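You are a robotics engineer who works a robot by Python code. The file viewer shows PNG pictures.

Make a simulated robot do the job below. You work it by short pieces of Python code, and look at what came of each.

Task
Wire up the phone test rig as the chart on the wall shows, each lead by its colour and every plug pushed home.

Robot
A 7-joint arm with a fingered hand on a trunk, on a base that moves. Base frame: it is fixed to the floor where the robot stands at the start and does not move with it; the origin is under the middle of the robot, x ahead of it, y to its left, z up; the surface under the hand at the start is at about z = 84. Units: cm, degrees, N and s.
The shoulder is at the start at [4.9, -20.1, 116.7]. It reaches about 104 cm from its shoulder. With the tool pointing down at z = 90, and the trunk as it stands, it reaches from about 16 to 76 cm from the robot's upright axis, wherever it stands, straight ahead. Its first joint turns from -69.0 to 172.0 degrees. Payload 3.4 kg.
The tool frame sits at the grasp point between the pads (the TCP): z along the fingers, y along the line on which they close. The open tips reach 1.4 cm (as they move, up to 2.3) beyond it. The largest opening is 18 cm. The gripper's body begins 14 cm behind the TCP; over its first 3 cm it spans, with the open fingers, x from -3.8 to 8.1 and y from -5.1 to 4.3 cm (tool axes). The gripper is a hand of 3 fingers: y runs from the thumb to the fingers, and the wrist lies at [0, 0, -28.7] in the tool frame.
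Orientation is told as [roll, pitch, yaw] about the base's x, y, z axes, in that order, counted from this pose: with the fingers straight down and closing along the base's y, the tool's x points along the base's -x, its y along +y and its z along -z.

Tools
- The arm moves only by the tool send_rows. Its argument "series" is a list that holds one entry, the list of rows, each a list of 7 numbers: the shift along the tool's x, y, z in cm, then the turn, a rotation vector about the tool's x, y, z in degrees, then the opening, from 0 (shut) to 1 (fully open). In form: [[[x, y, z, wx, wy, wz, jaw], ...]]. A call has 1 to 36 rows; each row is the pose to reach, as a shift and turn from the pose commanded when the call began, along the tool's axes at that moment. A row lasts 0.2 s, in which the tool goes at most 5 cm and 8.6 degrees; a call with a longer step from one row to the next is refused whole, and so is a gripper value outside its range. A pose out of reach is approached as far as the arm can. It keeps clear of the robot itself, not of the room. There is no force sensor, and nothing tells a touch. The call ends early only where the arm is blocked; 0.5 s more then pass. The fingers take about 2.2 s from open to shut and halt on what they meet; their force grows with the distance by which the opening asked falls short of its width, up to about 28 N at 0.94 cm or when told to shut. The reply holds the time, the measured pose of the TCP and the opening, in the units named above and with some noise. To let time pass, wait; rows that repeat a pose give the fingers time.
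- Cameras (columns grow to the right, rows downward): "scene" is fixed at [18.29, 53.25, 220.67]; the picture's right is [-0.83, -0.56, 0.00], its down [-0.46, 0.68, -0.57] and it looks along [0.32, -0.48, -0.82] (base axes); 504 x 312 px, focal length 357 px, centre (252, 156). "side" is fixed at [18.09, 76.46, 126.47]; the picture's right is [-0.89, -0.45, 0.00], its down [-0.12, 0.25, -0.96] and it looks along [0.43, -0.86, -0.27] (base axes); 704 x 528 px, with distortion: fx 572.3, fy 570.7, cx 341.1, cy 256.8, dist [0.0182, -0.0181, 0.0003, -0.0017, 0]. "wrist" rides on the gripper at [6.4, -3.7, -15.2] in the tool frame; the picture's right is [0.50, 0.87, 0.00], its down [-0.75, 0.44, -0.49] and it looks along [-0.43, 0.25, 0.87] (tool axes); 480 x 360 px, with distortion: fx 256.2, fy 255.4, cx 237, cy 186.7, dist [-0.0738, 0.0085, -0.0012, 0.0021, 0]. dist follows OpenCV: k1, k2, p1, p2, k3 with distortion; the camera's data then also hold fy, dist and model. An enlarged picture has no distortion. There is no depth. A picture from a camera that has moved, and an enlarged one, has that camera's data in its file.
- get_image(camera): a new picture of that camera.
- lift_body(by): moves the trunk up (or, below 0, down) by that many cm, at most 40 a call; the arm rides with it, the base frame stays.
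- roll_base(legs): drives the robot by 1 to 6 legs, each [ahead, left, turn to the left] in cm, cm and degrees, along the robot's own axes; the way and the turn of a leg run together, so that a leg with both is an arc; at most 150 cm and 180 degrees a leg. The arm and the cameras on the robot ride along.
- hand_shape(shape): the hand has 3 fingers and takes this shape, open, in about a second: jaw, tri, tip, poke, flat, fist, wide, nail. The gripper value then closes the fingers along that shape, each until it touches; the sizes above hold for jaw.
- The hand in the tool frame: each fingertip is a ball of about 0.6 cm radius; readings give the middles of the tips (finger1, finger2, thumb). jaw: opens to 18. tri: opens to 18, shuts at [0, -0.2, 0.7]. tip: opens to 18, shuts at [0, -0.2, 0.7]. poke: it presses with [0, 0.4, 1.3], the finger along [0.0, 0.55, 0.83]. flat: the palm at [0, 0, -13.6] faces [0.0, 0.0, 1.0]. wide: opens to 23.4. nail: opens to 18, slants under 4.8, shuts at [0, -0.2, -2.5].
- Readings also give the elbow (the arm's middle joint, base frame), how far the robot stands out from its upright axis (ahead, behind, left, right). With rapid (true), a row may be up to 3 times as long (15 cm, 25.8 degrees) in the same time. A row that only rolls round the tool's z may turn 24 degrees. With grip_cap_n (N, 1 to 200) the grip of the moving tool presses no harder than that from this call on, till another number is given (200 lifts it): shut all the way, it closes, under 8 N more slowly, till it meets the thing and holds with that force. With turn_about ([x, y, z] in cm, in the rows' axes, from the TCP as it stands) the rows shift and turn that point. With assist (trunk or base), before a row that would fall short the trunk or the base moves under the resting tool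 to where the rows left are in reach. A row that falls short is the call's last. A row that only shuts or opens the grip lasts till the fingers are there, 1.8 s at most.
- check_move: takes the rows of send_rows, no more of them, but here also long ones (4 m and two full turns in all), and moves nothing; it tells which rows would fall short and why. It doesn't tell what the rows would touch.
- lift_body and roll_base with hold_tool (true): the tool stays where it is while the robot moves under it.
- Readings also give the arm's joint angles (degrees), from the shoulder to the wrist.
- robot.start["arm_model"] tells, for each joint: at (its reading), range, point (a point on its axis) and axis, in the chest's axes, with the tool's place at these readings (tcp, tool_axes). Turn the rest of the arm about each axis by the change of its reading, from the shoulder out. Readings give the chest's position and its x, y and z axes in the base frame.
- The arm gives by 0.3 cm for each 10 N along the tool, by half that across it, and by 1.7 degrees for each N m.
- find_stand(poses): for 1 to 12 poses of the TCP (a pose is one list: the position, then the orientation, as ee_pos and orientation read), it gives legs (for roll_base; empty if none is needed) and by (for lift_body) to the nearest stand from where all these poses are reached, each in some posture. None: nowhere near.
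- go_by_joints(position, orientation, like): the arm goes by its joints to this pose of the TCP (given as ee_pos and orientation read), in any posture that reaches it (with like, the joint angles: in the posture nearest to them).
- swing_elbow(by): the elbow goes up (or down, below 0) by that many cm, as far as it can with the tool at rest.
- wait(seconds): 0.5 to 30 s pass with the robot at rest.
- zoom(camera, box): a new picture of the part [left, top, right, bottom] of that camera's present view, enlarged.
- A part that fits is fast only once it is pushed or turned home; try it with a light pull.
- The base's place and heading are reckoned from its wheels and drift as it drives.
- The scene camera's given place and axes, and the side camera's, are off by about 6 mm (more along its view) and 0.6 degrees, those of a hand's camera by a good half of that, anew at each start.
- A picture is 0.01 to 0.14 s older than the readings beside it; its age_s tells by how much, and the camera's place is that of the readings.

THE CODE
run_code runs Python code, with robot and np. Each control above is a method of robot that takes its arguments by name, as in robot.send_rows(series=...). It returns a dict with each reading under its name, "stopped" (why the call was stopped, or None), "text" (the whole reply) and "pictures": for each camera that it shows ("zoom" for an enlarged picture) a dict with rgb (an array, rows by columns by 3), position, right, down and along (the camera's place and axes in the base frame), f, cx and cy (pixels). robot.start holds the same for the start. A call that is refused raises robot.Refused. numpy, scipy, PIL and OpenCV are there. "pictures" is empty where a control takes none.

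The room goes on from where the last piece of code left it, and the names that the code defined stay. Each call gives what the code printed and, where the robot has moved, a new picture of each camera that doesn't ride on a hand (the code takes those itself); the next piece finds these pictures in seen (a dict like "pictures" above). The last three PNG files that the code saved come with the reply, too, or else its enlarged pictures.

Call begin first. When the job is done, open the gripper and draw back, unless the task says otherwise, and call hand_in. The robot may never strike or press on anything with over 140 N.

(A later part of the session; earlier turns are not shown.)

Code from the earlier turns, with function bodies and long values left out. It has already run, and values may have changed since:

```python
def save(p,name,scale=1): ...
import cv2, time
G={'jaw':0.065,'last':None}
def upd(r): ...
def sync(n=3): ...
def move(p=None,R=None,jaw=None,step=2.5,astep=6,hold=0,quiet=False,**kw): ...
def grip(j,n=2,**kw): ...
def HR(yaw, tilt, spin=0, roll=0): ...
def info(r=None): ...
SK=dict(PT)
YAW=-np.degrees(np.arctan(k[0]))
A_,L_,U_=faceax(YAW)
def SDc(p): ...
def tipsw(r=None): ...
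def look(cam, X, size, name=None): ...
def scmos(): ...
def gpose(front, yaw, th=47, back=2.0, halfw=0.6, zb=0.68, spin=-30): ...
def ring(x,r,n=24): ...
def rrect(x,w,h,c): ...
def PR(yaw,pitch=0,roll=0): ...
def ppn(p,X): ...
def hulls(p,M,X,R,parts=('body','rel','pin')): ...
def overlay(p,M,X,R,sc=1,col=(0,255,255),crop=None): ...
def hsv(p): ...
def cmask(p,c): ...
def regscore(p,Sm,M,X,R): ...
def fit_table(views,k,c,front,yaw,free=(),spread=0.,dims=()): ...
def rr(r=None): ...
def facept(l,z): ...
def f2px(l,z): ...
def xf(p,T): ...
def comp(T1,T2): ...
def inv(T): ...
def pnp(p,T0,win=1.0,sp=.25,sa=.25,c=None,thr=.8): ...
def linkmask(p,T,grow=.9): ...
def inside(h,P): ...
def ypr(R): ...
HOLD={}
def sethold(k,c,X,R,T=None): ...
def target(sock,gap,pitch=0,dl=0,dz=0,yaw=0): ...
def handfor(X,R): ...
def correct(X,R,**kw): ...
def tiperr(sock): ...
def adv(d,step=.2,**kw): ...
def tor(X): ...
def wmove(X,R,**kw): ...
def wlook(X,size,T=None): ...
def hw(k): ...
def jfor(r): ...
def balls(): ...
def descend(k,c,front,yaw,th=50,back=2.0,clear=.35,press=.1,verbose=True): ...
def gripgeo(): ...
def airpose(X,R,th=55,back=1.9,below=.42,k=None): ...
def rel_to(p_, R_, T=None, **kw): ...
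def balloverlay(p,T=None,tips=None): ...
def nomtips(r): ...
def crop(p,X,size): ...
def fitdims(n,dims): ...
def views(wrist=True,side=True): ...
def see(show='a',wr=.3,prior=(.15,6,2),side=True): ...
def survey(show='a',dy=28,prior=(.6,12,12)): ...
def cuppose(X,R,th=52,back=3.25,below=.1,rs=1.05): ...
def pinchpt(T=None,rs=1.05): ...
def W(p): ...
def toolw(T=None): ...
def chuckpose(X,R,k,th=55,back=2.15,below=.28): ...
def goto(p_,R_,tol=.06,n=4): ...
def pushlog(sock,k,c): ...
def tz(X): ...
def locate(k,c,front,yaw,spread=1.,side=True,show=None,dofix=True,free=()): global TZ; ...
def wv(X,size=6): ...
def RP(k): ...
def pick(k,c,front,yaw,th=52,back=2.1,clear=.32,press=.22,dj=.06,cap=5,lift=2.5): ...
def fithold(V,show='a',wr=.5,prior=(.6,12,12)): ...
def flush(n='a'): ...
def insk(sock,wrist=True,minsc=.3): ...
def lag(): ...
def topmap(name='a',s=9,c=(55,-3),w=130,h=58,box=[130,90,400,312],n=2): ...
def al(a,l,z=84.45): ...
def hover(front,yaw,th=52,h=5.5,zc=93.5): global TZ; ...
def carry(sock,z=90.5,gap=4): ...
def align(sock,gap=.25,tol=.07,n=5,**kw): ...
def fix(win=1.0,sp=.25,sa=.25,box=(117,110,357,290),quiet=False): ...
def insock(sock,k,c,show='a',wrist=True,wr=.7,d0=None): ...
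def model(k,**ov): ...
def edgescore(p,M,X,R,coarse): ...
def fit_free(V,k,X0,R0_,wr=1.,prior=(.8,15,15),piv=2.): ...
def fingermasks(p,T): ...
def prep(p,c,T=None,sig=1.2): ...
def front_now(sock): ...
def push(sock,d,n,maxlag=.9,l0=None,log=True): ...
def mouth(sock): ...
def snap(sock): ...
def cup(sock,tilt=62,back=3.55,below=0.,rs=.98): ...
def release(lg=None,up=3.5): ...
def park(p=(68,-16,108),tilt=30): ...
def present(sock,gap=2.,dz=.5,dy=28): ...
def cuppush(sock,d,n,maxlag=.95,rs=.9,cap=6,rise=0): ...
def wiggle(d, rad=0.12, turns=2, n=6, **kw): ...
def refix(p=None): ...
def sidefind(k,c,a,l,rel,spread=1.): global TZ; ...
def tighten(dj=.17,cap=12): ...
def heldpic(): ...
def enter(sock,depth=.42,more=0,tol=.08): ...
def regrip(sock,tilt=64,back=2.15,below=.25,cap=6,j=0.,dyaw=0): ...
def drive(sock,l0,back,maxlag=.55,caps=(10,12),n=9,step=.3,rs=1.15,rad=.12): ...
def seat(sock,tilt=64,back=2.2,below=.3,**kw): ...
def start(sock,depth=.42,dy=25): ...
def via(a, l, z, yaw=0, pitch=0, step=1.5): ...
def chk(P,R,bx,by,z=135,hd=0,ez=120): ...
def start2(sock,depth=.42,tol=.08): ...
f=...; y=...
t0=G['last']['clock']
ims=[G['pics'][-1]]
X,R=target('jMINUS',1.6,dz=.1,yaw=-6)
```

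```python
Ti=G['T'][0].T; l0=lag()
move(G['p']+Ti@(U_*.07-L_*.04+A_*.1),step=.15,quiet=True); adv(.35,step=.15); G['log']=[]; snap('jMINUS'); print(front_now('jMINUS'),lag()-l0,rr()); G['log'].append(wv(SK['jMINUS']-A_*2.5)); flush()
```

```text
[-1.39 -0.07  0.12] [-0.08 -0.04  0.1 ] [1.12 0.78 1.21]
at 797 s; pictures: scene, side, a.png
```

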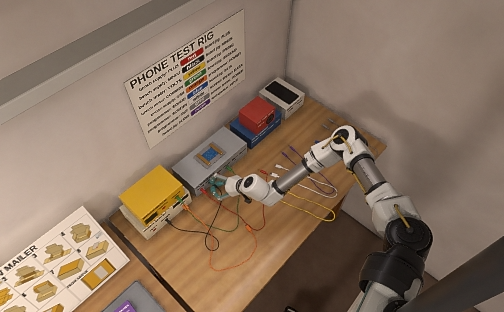

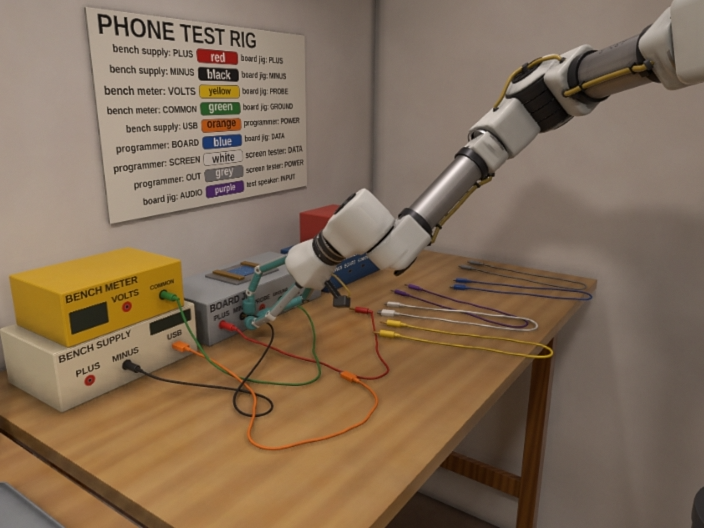

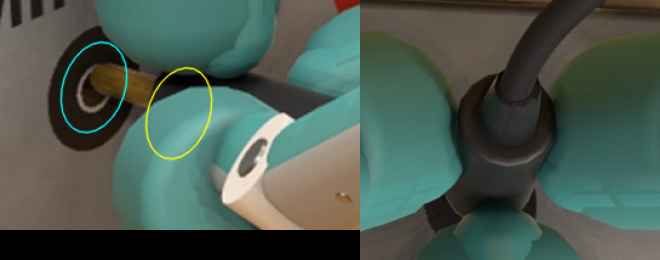

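```python
move(G['p']+Ti@(-U_*.14-A_*.05),step=.1,quiet=True); G['log']=[]; snap('jMINUS'); print(front_now('jMINUS'),lag()-l0,rr()); 
adv(.15,step=.15); snap('jMINUS'); print(front_now('jMINUS'),lag()-l0,rr()); G['log'].append(wv(SK['jMINUS']-A_*2.5)); flush()
```

```text
[-1.29 -0.07  0.04] [ 0.07 -0.04  0.16] [1.12 0.78 1.21]
[-1.18 -0.01  0.01] [0.04 0.02 0.13] [1.12 0.78 1.21]
at 799 s; pictures: scene, side, a.png
```

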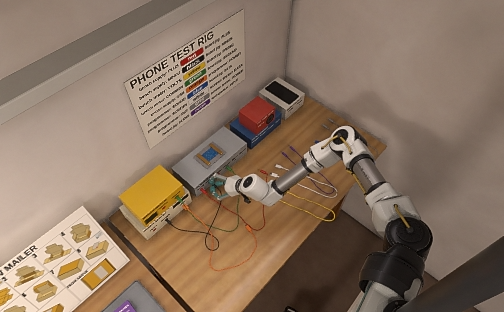

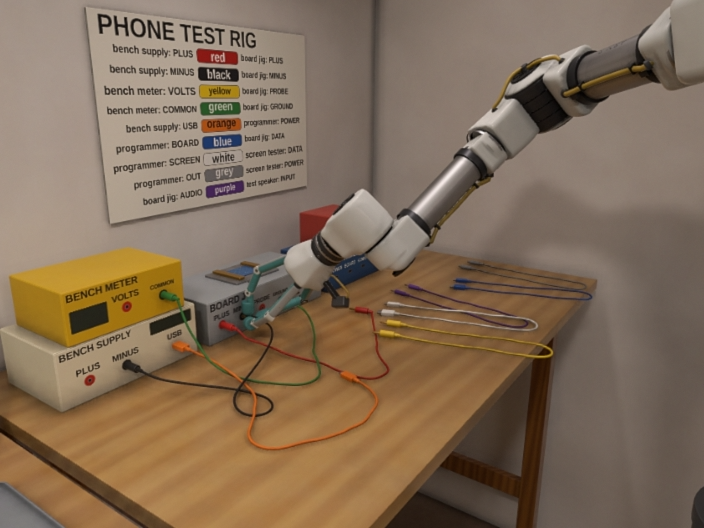

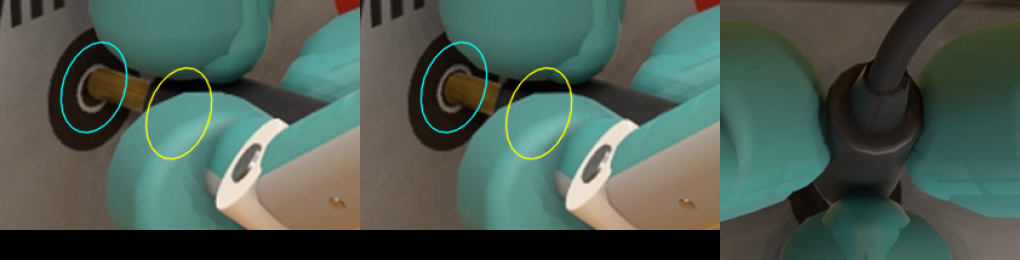

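```python
G['log']=[]
wiggle(.15,rad=.06,turns=1); snap('jMINUS'); print(front_now('jMINUS'),lag()-l0,rr())
grip(jfor(RP('ban')+.55),grip_cap_n=200); g=insk('jMINUS'); G['log'].append(mouth('jMINUS')); flush()
```

```text
[-1.04 -0.1   0.06] [ 0.02 -0.07  0.18] [1.19 0.78 1.21]
jMINUS gap 1.15 (depth 0.35) yaw -3.3 pitch 7.9 roll 0.0 off [ 0.06 -0.02] [0.92, 0.32] [0.0, -0.01]
at 802 s; pictures: scene, side, a.png
```

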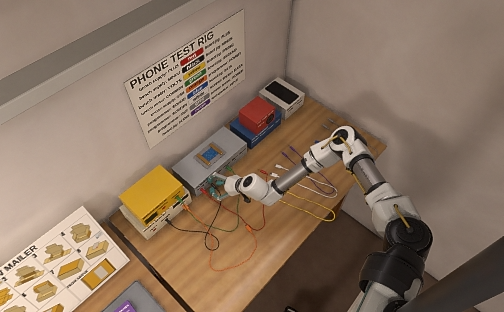

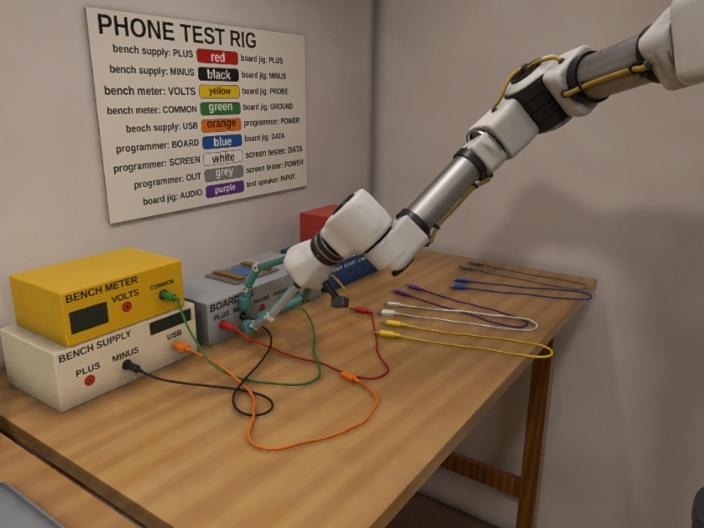

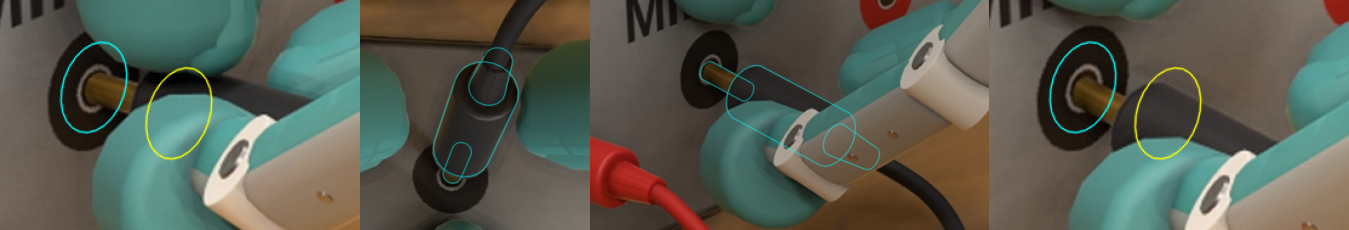

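```python
g=seat('jMINUS',tilt=63); print(g); info()
```

```text
regrip (array([-0.02,  0.04, -0.05]), 1) [1.12 1.04 1.28]
  gap 0.74 lag [-0.13 -0.    0.08] lz [ 0.08 -0.2 ] [1.01 0.78 1.1 ]
  gap 0.44 lag [-0.13  0.04  0.1 ] lz [ 0.12 -0.18] [1.01 0.78 1.1 ]
  gap 0.27 lag [-0.26  0.04  0.06] lz [ 0.12 -0.22] [0.95 0.78 1.1 ]
  gap 0.11 lag [-0.4   0.09  0.02] lz [ 0.17 -0.26] [0.95 0.78 1.1 ]
  gap -0.27 lag [-0.32  0.06  0.05] lz [ 0.14 -0.23] [0.95 0.78 1.1 ]
  gap -0.35 lag [-0.54  0.1   0.03] lz [ 0.18 -0.25] [0.95 0.78 1.1 ]
  gap -0.61 lag [-0.58  0.08  0.13] lz [ 0.16 -0.15] [1.11 0.51 1.25]
  gap -0.84 lag [-0.66  0.05  0.25] lz [ 0.13 -0.03] [1.08 0.35 1.08]
jMINUS gap 0.03 (depth 1.47) yaw -0.3 pitch 0.1 roll -0.0 off [0.03 0.02] [0.84, 0.76] [0.0, 0.0]
0.02770670657573282
[69.3, 50.3, -116.6, 101.6, -13.8, -60.9, 59.6] el [29.97, -23.82, 123.41] out [72.3, 27.3, 25.0, 56.8] base [2.83, 23.56, 0.5] ch [3.49, 23.07, 134.41]
at 839 s; pictures: scene, side, a.png
```

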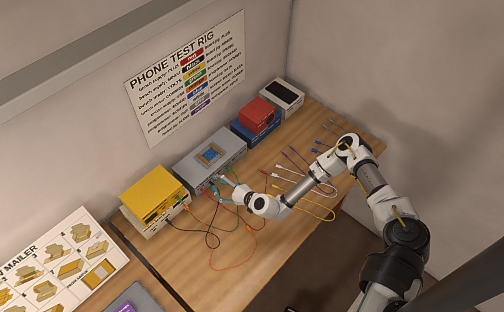

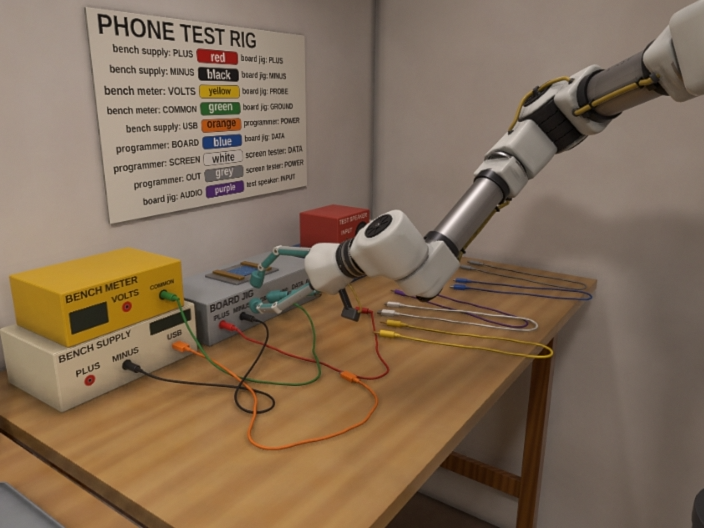

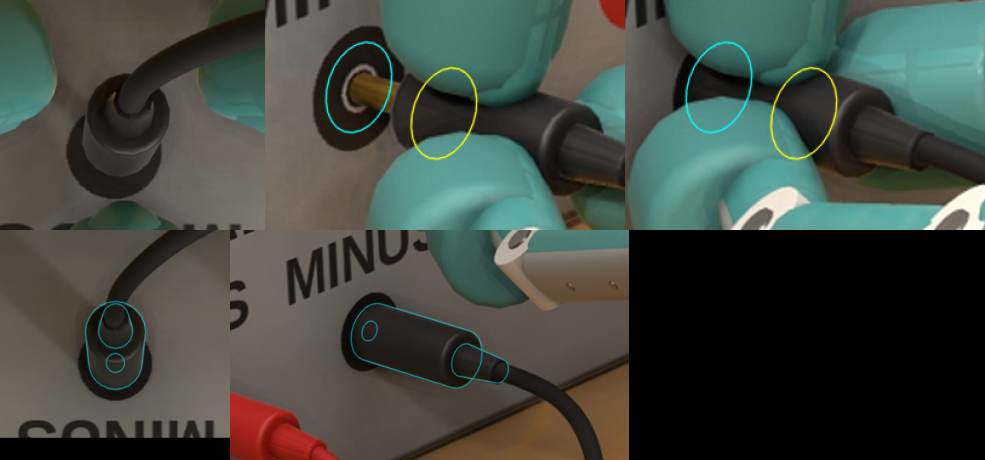

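```python
f,y=sidefind('ban','red',66.5,-11.6,10); 
hover(f,y,th=48,h=5.5,zc=94)
f,y=locate('ban','red',f,y,spread=.6)
w=wlook(f-A_*3,20,G['Tn'])
save(np.hstack([G['sf']]+G['pics']+[cv2.resize(w['rgb'],(347,260))]),'a.png')
```

```text
side: a,l 66.8 -11.9 rel yaw 11.2 score 0.53
[73.9, 81.1, -119.2, 103.9, -10.0, -20.7, 41.7] el [13.42, -34.18, 130.35] out [61.8, 27.5, 25.0, 65.5] base [2.84, 23.56, 0.5] ch [3.31, 22.73, 134.58]
plug [ 64.22 -21.53  84.48] (a,l 66.7 -11.7) yaw 4.1 score 1.02 {}
at 842 s; pictures: scene, side, a.png
```

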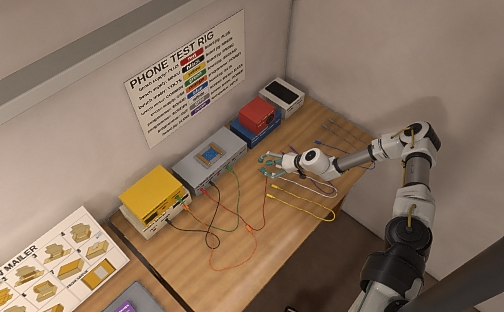

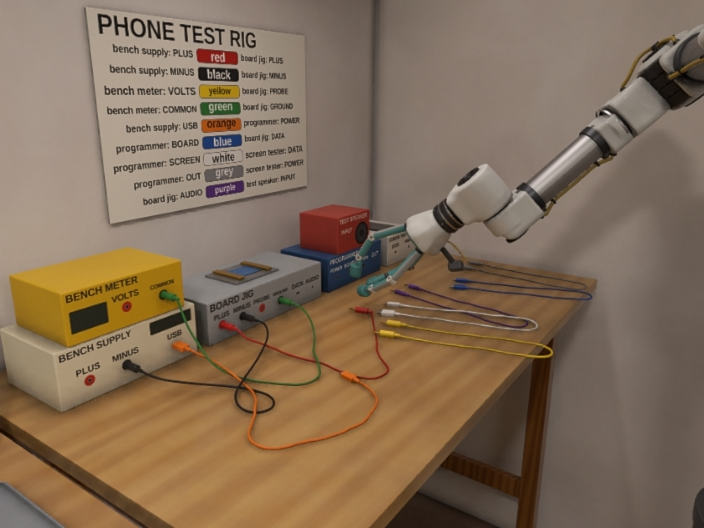

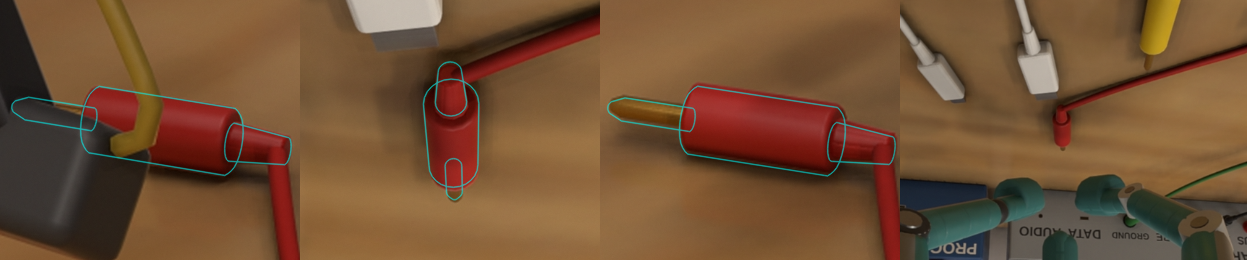

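```python
r=upd(robot.swing_elbow(by=-9)); info(); print(np.array(r['ee_pos'])-G['p'])
pick('ban','red',f,y,th=48,back=1.9,press=.3,dj=.05,cap=3.5,lift=2.0); info()
```

```text
[1.6, 74.2, -34.7, 109.0, 15.9, -29.2, 1.1] el [8.37, -33.08, 122.28] out [61.9, 27.5, 25.0, 65.2] base [2.84, 23.56, 0.5] ch [3.16, 22.77, 134.43]
[0.16 0.16 0.11]
centre -0.10 axial 0.28 yaw 0.5 sc 0.97; ez 0.09 down [ 0.11 -0.05  0.68] [1.05 2.89 0.93] [1.68 1.81 1.64]
closed [1.28 0.81 0.99] lifted [1.31 0.89 1.24]
[1.7, 70.6, -36.0, 104.4, 14.5, -25.8, -1.4] el [8.59, -31.91, 119.8] out [61.5, 27.5, 25.0, 64.4] base [2.84, 23.56, 0.5] ch [3.25, 22.88, 134.46]
at 855 s; pictures: scene, side, a.png
```

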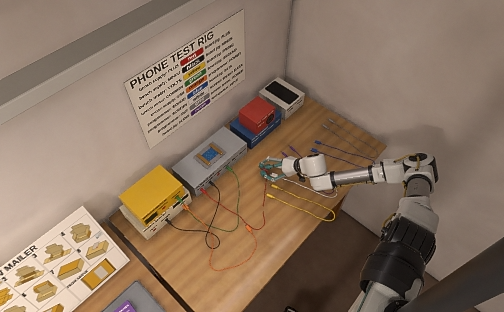

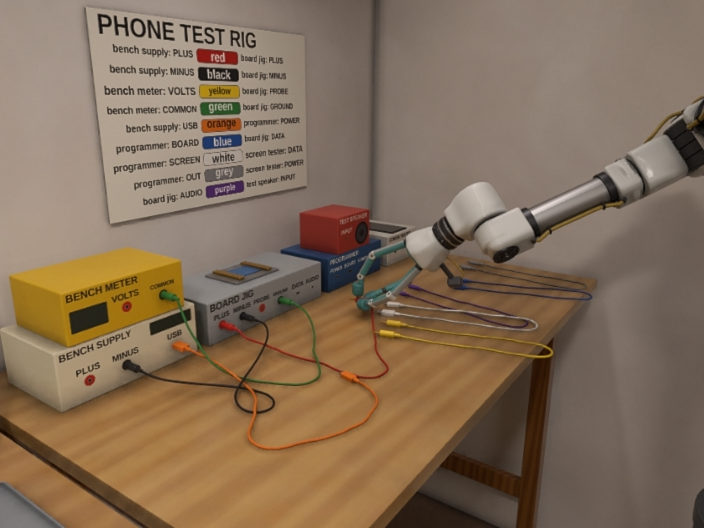

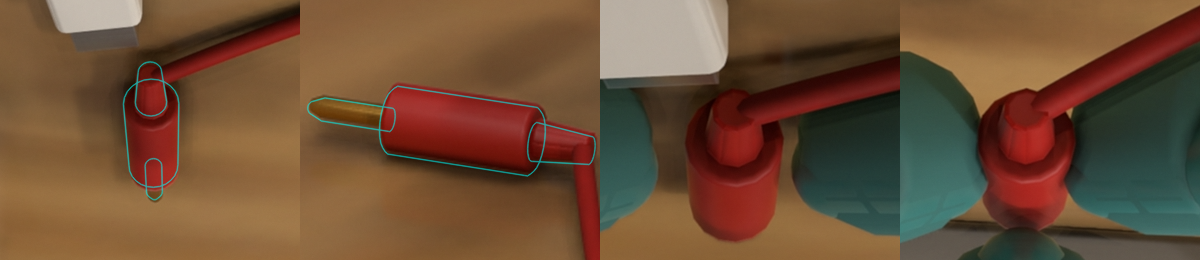

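```python
ims=[]
via(64,-8,92,yaw=8,step=2); ims.append(heldpic()); via(62,10,95,yaw=0,step=2.5); ims.append(heldpic()); info(); save(np.hstack(ims),'a.png')
```

```text
via 64 -8 92 [1.39 1.18 1.24]
via 62 10 95 [1.39 1.18 1.24]
[18.7, 43.6, -46.8, 126.7, 1.7, -82.5, 5.6] el [16.48, -21.31, 107.05] out [60.4, 27.3, 25.0, 53.7] base [2.85, 23.56, 0.5] ch [3.33, 23.14, 134.59]
at 859 s; pictures: scene, side, a.png
```

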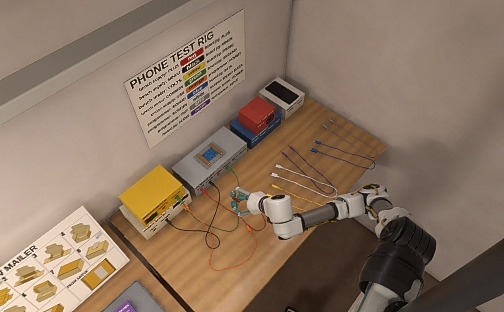

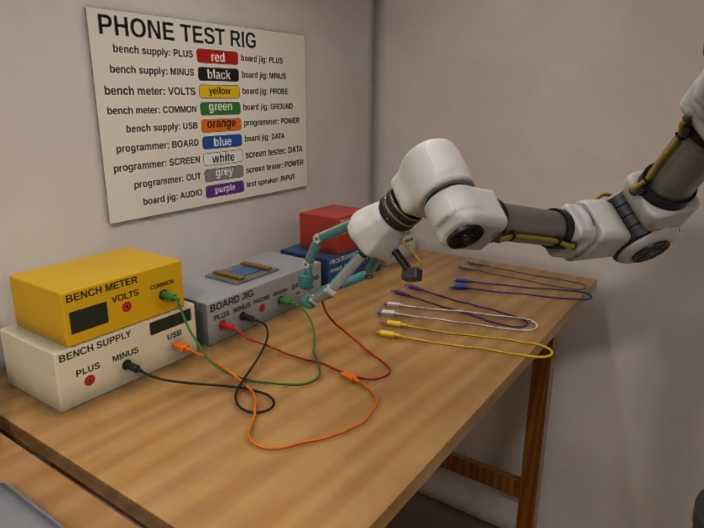

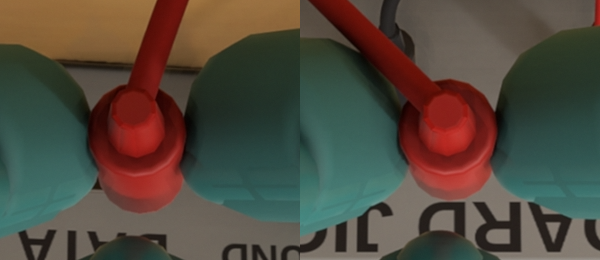

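```python
via(63,30,95,yaw=0,step=2.5); ims=[heldpic()]; via(68,38,91,yaw=0,step=2); ims.append(heldpic()); info(); save(np.hstack(ims),'a.png')
```

```text
via 63 30 95 [1.39 1.18 1.24]
via 68 38 91 [1.39 1.18 1.24]
[36.6, 5.8, -63.0, 87.8, -8.6, -84.4, 10.6] el [29.31, 2.85, 104.17] out [70.6, 27.1, 25.0, 28.7] base [2.84, 23.56, 0.5] ch [3.4, 23.46, 134.66]
at 863 s; pictures: scene, side, a.png
```

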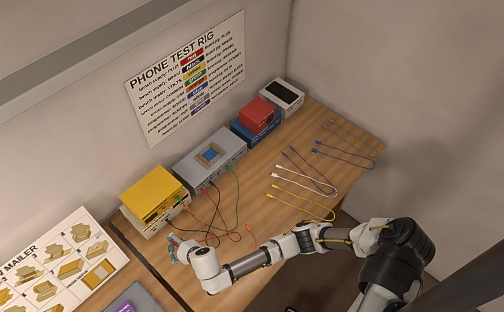

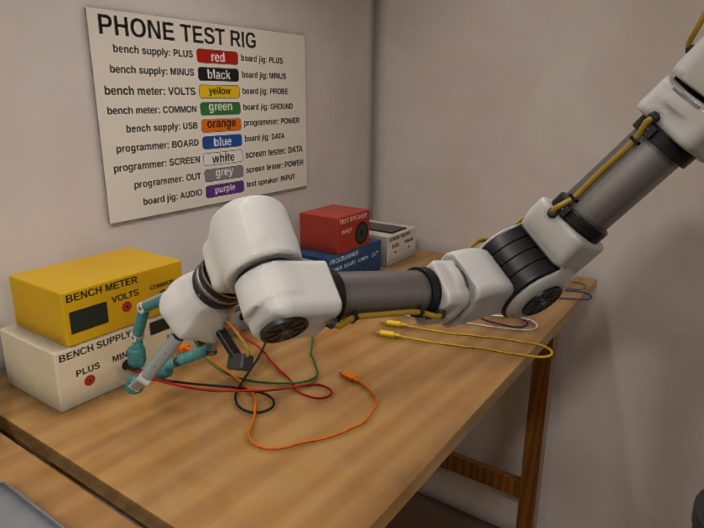

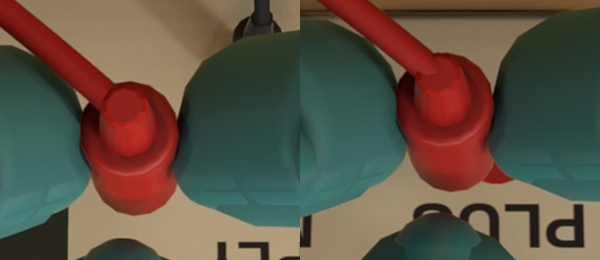

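```python
G['wide']=False; present('sPLUS',dy=20); e=align('sPLUS',tol=.08,n=2); G['log'].append(mouth('sPLUS')); flush()
```

```text
in hand [-0.11  0.01 -0.14] [-4.36  4.73] ypr [24.56 -4.42  0.09] [0.39, 0.31, -0.13]
  pinch 1.74 behind, 0.26 above axis; top tip 0.51 behind, 1.75 above; lean 50.1
Traceback (most recent call last):
  File "code133", line 1, in <module>
    G['wide']=False; present('sPLUS',dy=20); e=align('sPLUS',tol=.08,n=2); G['log'].append(mouth('sPLUS')); flush()
                     ~~~~~~~^^^^^^^^^^^^^^^
  File "code82", line 8, in present
    if G['sc'][-1]<.2: flush(); raise RuntimeError('poor survey')
                                ^^^^^^^^^^^^^^^^^^^^^^^^^^^^^^^^^
RuntimeError: poor survey
at 869 s; pictures: scene, side, a.png
```

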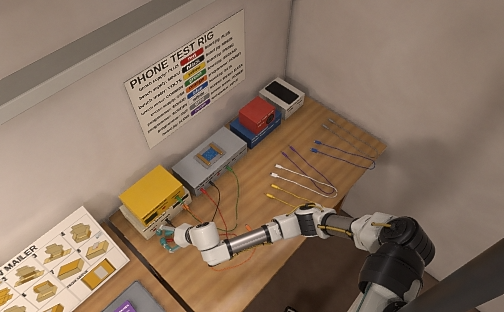

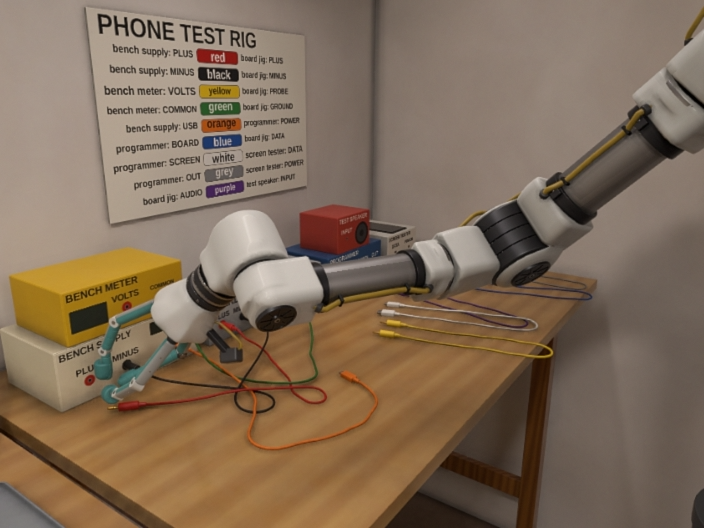

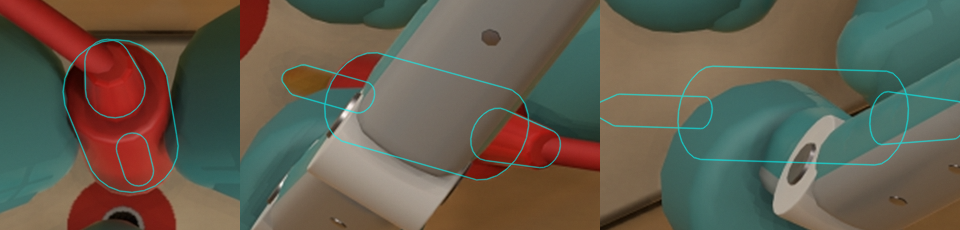

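```python
move(G['p']-A_*2+[0,0,4],step=1,quiet=True); grip(jfor(1.74),grip_cap_n=200)
f,y=sidefind('ban','red',73.5,39.5,45,spread=2.); 
hover(f,YAW+25,th=48,h=6.5,zc=91.5)
f,y=locate('ban','red',f,y,spread=.8)
w=wlook(f-A_*3-L_*3,24,G['Tn'])
save(np.hstack([np.vstack(G['pics']),cv2.resize(w['rgb'],(693,520))]),'a.png')
```

```text
side: a,l 72.3 38.4 rel yaw 48.9 score 1.12
[40.7, 18.8, -64.4, 91.5, 7.7, -61.2, -8.2] el [30.75, -6.03, 106.89] out [75.1, 27.2, 25.0, 38.0] base [2.84, 23.57, 0.5] ch [3.5, 23.26, 134.6]
plug [77.16 27.22 84.43] (a,l 72.2 38.4) yaw 40.7 score 1.09 {}
at 872 s; pictures: scene, side, a.png
```

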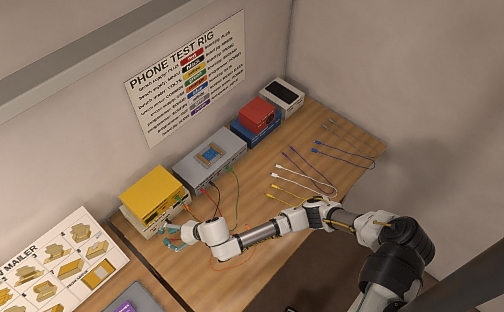

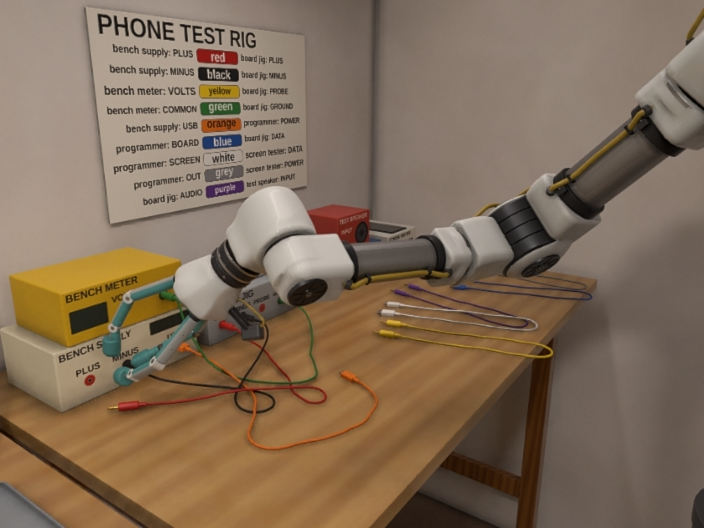

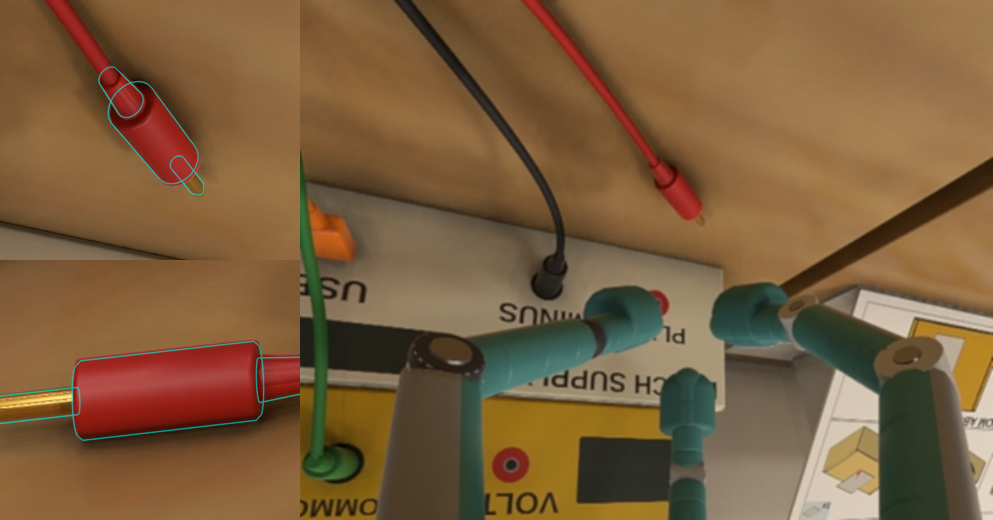

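```python
hover(f,y,th=48,h=5.5,zc=91)
pick('ban','red',f,y,th=48,back=1.9,press=.3,dj=.06,cap=4,lift=.9)
ims=G['pics'][-2:]
via(73.3,47,85.3,yaw=48,step=1.5); ims.append(heldpic()); via(73.3,39.5,85.0,yaw=8,step=1.5); ims.append(heldpic()); save(np.hstack(ims),'a.png'); info()
```

```text
[48.4, 28.9, -70.2, 90.4, 36.5, -41.7, -36.6] el [32.08, -11.95, 111.89] out [75.2, 27.2, 25.0, 44.6] base [2.84, 23.56, 0.5] ch [3.33, 23.17, 134.66]
centre 0.12 axial 0.88 yaw -0.0 sc 0.90; ez 0.04 down [ 0.13 -0.08  0.61] [0.88 2.81 0.91] [1.74 1.72 1.57]
closed [1.14 0.76 1.14] lifted [1.17 1.1  1.21]
via 73.3 47 85.3 [1.17 1.1  1.21]
via 73.3 39.5 85.0 [1.17 1.1  1.21]
[38.0, 5.4, -62.9, 73.8, -6.1, -65.8, 5.9] el [30.14, 2.86, 104.82] out [75.7, 27.1, 25.0, 29.3] base [2.84, 23.56, 0.5] ch [3.37, 23.36, 134.51]
at 888 s; pictures: scene, side, a.png
```

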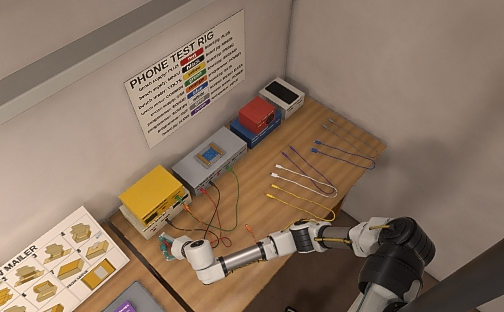

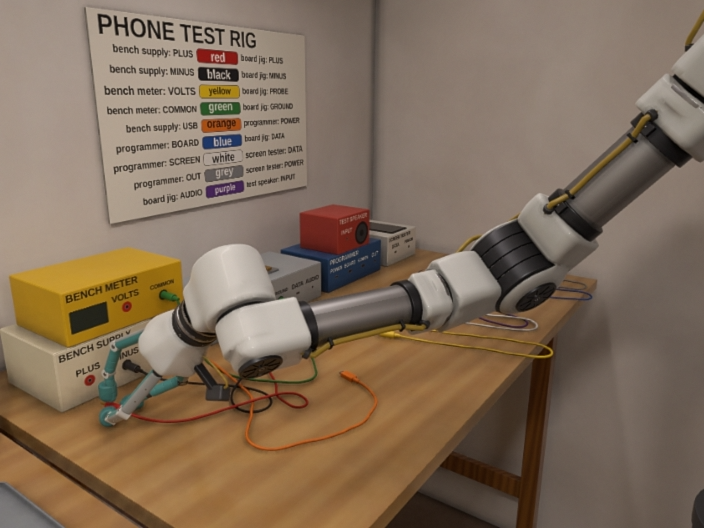

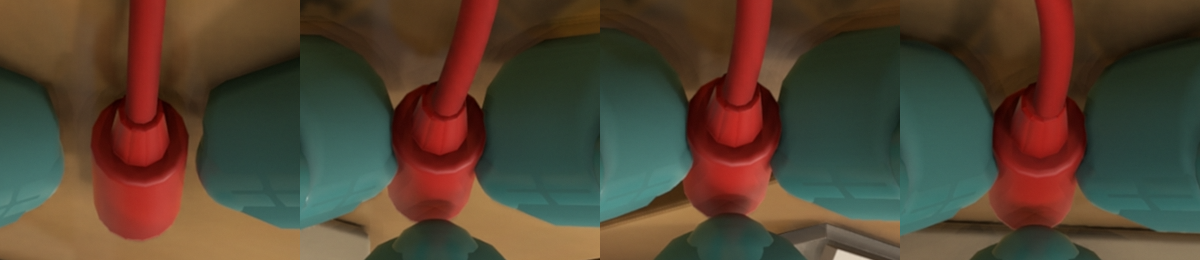

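```python
def quick(sock,yaw0=10,gap=1.3,prior=(.5,12,12)):
    G['wide']=False
    move(*handfor(*target(sock,gap,dz=.1,yaw=yaw0)),step=1.2,astep=5,quiet=True); see(None,wr=.5,prior=prior); gripgeo(); G['log']=[G['im']]
def near(sock,gap=.25,prior=(.25,8,6),**kw):
    correct(*target(sock,gap,**kw),astep=5); see(None,wr=.5,prior=prior); e=tiperr(sock); G['log']+=[G['im']]; return e
quick('sPLUS',yaw0=14); flush()
```

```text
in hand [ 0.2  -0.02 -0.01] [-0.22 -2.36] ypr [11.82 -0.19 -0.04] [0.41, 0.34]
  pinch 2.01 behind, 0.24 above axis; top tip 0.90 behind, 1.44 above; lean 46.2
at 889 s; pictures: scene, side, a.png
```

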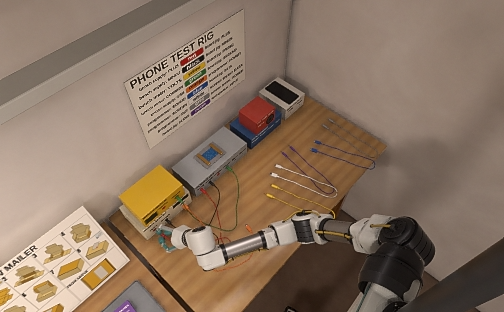

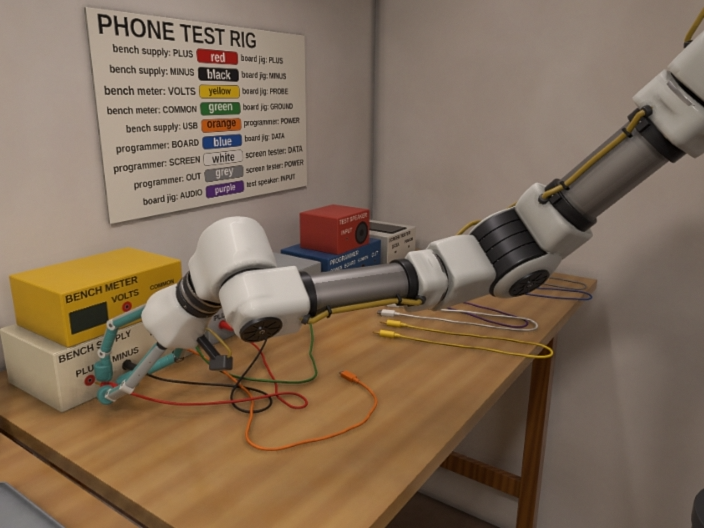

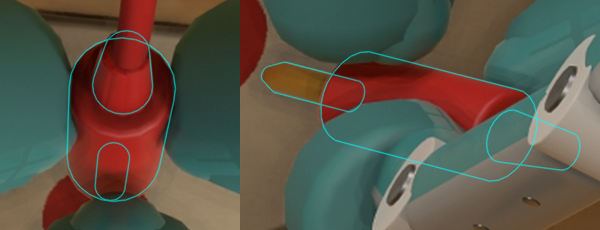

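```python
G['log']=[]; e=near('sPLUS',.3)
if np.abs(e[1:]).max()>.08: e=near('sPLUS',.25)
G['log'].append(mouth('sPLUS')); flush()
```

```text
in hand [-0.01 -0.01 -0.01] [1.   1.28] ypr [ 1.27  0.87 -0.28] [0.4, 0.25]
  tip depth,left,up [-0.16  0.04  0.03] r [1.17 1.1  1.21]
at 890 s; pictures: scene, side, a.png
```

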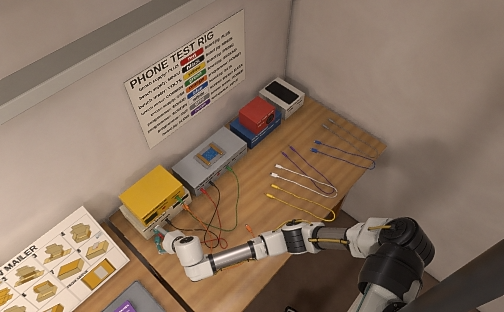

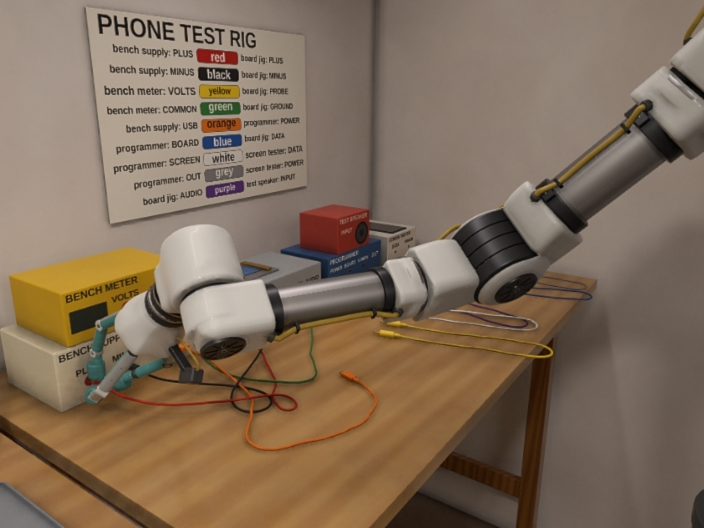

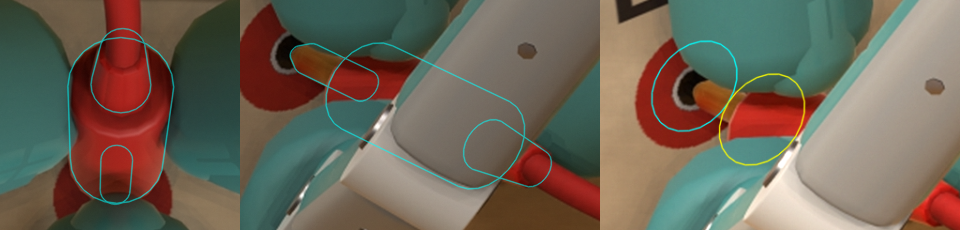

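```python
def pin_in(sock,e,depth=.42):
    Ti=G['T'][0].T; G['log']=[]
    move(G['p']+Ti@(-L_*e[1]*.7-U_*e[2]*.7+A_*(depth-e[0])),step=.15,quiet=True); snap(sock); print('started',front_now(sock),rr()); G['log'].append(wv(SK[sock]-A_*2.5)[:230])
pin_in('sPLUS',e); flush()
```

```text
started [-1.26 -0.    0.02] [1.17 1.1  1.21]
at 891 s; pictures: scene, side, a.png
```

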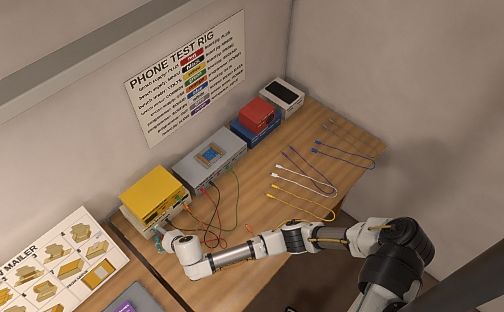

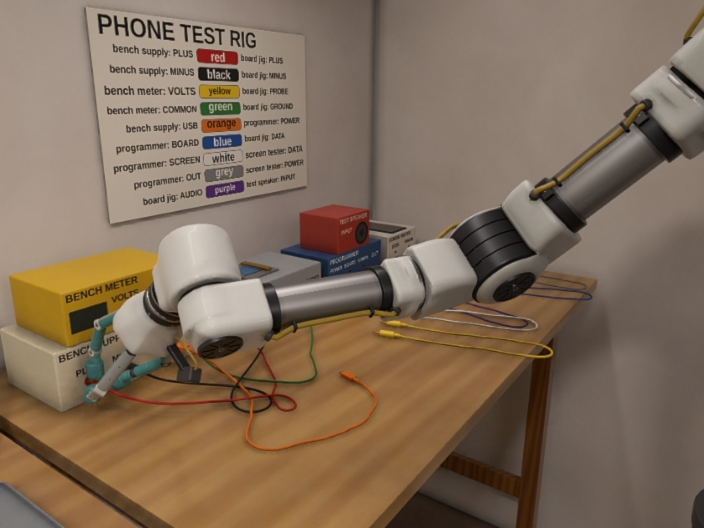

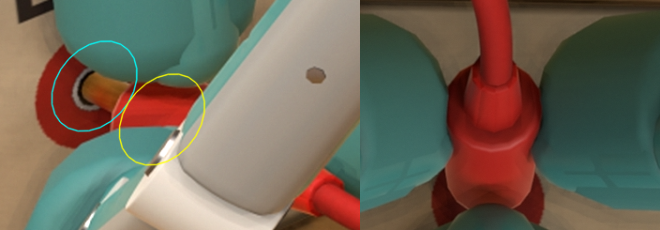

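```python
def letgo(sock,more=.2):
    if more: wiggle(more,rad=.06,turns=1); snap(sock); print(front_now(sock),rr())
    grip(jfor(RP(HOLD['k'])+.55),grip_cap_n=200); g=insk(sock); return g
G['log']=[]; g=letgo('sPLUS'); flush()
```

```text
[-0.94  0.01  0.06] [1.17 1.1  1.21]
sPLUS gap 1.11 (depth 0.39) yaw 3.9 pitch 7.2 roll 0.0 off [0.01 0.  ] [1.03, 0.41] [1.03, 0.3]
at 894 s; pictures: scene, side, a.png
```

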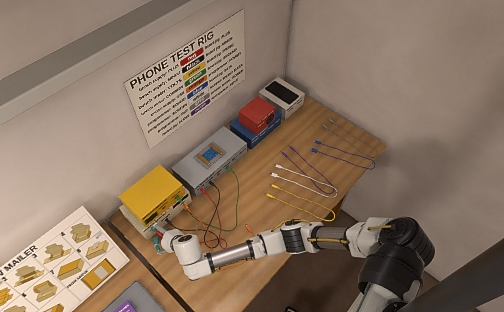

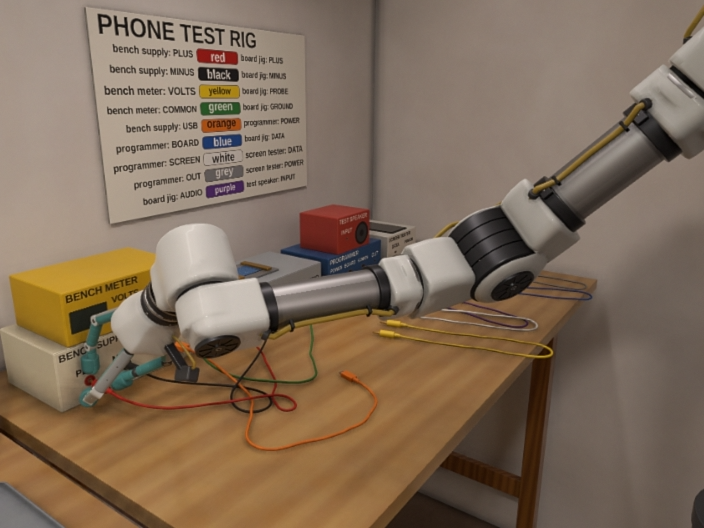

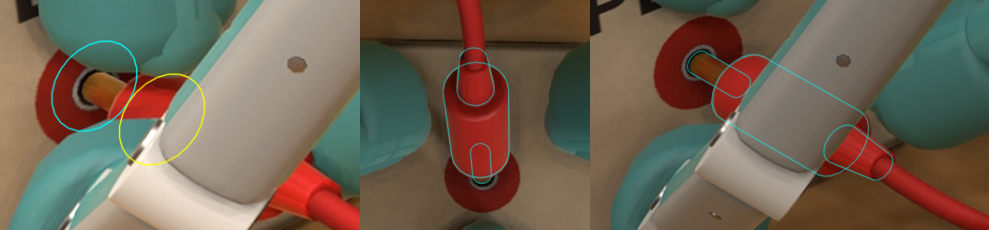

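```python
g=seat('sPLUS',tilt=63,maxlag=.5); print(g); info()
```

```text
regrip (array([ 0.03, -0.08,  0.08]), 1) [1.26 0.91 0.97]
  gap 0.62 lag [-0.1  -0.01  0.03] lz [-0.07 -0.25] [1.28 0.7  0.97]
  gap 0.35 lag [-0.13 -0.03  0.05] lz [-0.09 -0.23] [1.28 0.7  0.85]
  gap 0.17 lag [-0.25  0.01  0.06] lz [-0.05 -0.22] [1.18 0.7  0.85]
  gap 0.03 lag [-0.42  0.07  0.09] lz [ 0.02 -0.19] [1.18 0.63 1.05]
  gap -0.35 lag [-0.33  0.03  0.09] lz [-0.03 -0.19] [1.18 0.67 1.  ]
  gap -0.46 lag [-0.52  0.08  0.13] lz [ 0.02 -0.15] [1.21 0.64 0.96]
sPLUS gap 0.02 (depth 1.48) yaw -0.1 pitch 0.8 roll -0.0 off [0.03 0.01] [0.9, 0.33] [0.33, 0.28]
0.01839810505522621
[36.2, 4.3, -65.7, 74.2, -27.9, -68.8, 21.8] el [28.79, 3.7, 104.15] out [76.5, 27.1, 25.0, 28.3] base [2.84, 23.56, 0.5] ch [3.39, 23.48, 134.58]
at 925 s; pictures: scene, side, a.png
```

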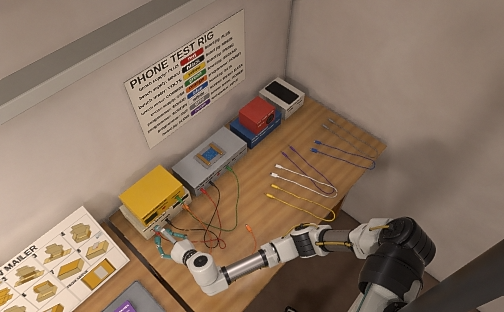

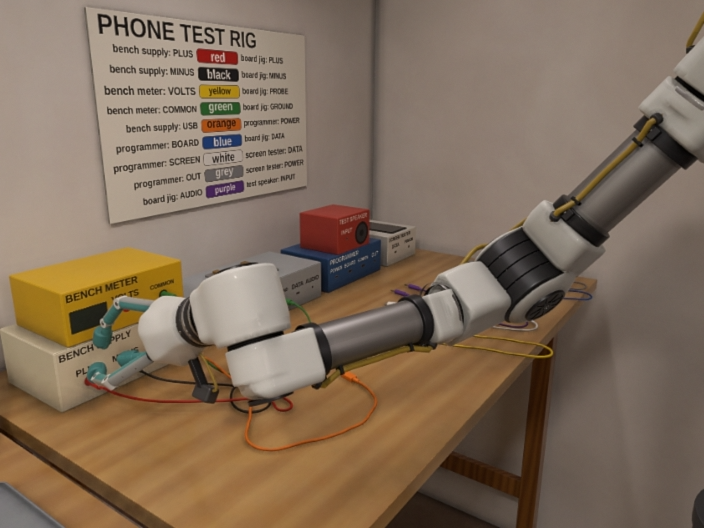

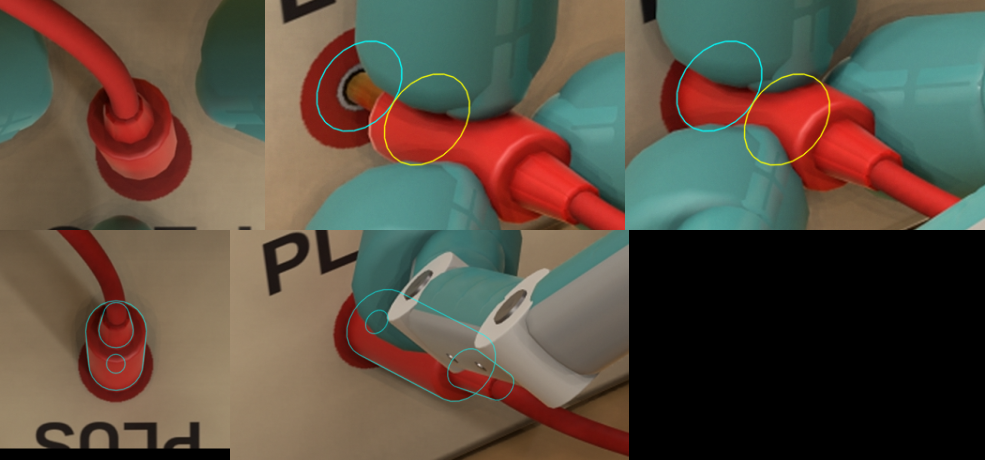

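```python
move(G['p']-A_*4+[0,0,4],quiet=True); move(al(62,22,100),HR(YAW,45,-30),step=3,quiet=True)
r=upd(robot.swing_elbow(by=9)); info()
r=upd(robot.roll_base(legs=[[-2,-14,0]])); sync(); info(); refix()
f,y=sidefind('ban','yellow',57.9,-9.4,16.5); save(G['sf'],'a.png')
```

```text
[46.6, 36.0, -73.0, 121.1, 9.7, -93.3, 21.4] el [29.98, -16.32, 112.66] out [64.4, 27.3, 25.0, 48.2] base [2.84, 23.56, 0.5] ch [3.42, 23.27, 134.63]
[47.3, 34.0, -73.4, 120.5, 9.6, -94.8, 21.4] el [28.49, -28.35, 112.31] out [64.5, 27.1, 26.3, 47.3] base [0.96, 11.11, 0.5] ch [1.65, 9.57, 134.67]
refix 30 0.006 [-0.42 -0.11 -0.09] [ 0.37  0.11 -0.32]
pnp: few 1
pnp: few 0
offset here [-0.28 -0.72 -0.06] yaw -0.37 cmd-read [-0.08 -0.16 -0.15]
side: a,l 58.0 -9.6 rel yaw 16.3 score 1.03
at 939 s; pictures: scene, side, a.png
```

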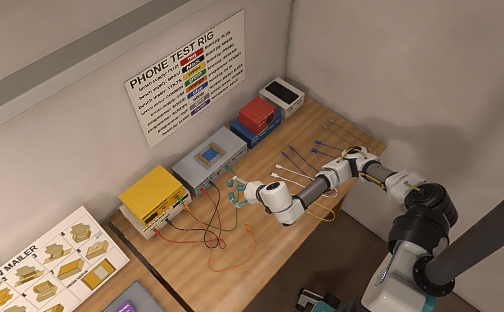

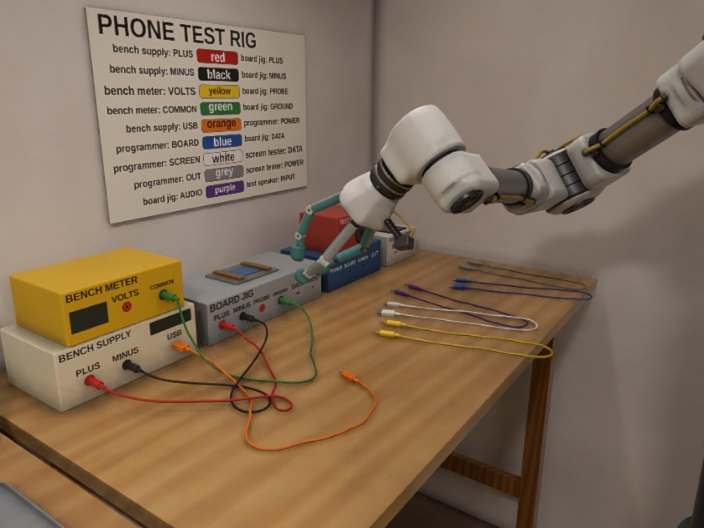

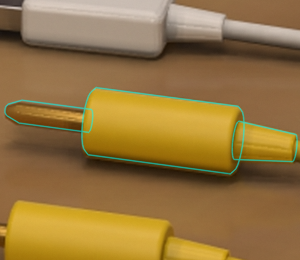

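```python
sync(); info(); refix(); T,p=fix(box=(60,90,420,360)); save(p,'a.png')
```

```text
[46.5, 35.1, -72.5, 120.9, 9.6, -93.9, 21.0] el [28.05, -29.05, 112.18] out [64.5, 26.9, 26.4, 47.7] base [1.19, 10.5, 0.5] ch [1.5, 10.04, 134.61]
refix 30 0.006 [-0.36  0.54 -0.  ] [ 0.08  0.07 -0.42]
offset here [-0.43  0.03 -0.07] yaw -0.39 cmd-read [ 0.12 -0.12 -0.  ]
fix n 30 res 0.006 shift [-0.23 -0.06 -0.21] rot [ 0.03  0.13 -0.36]
at 943 s; pictures: scene, side, a.png
```

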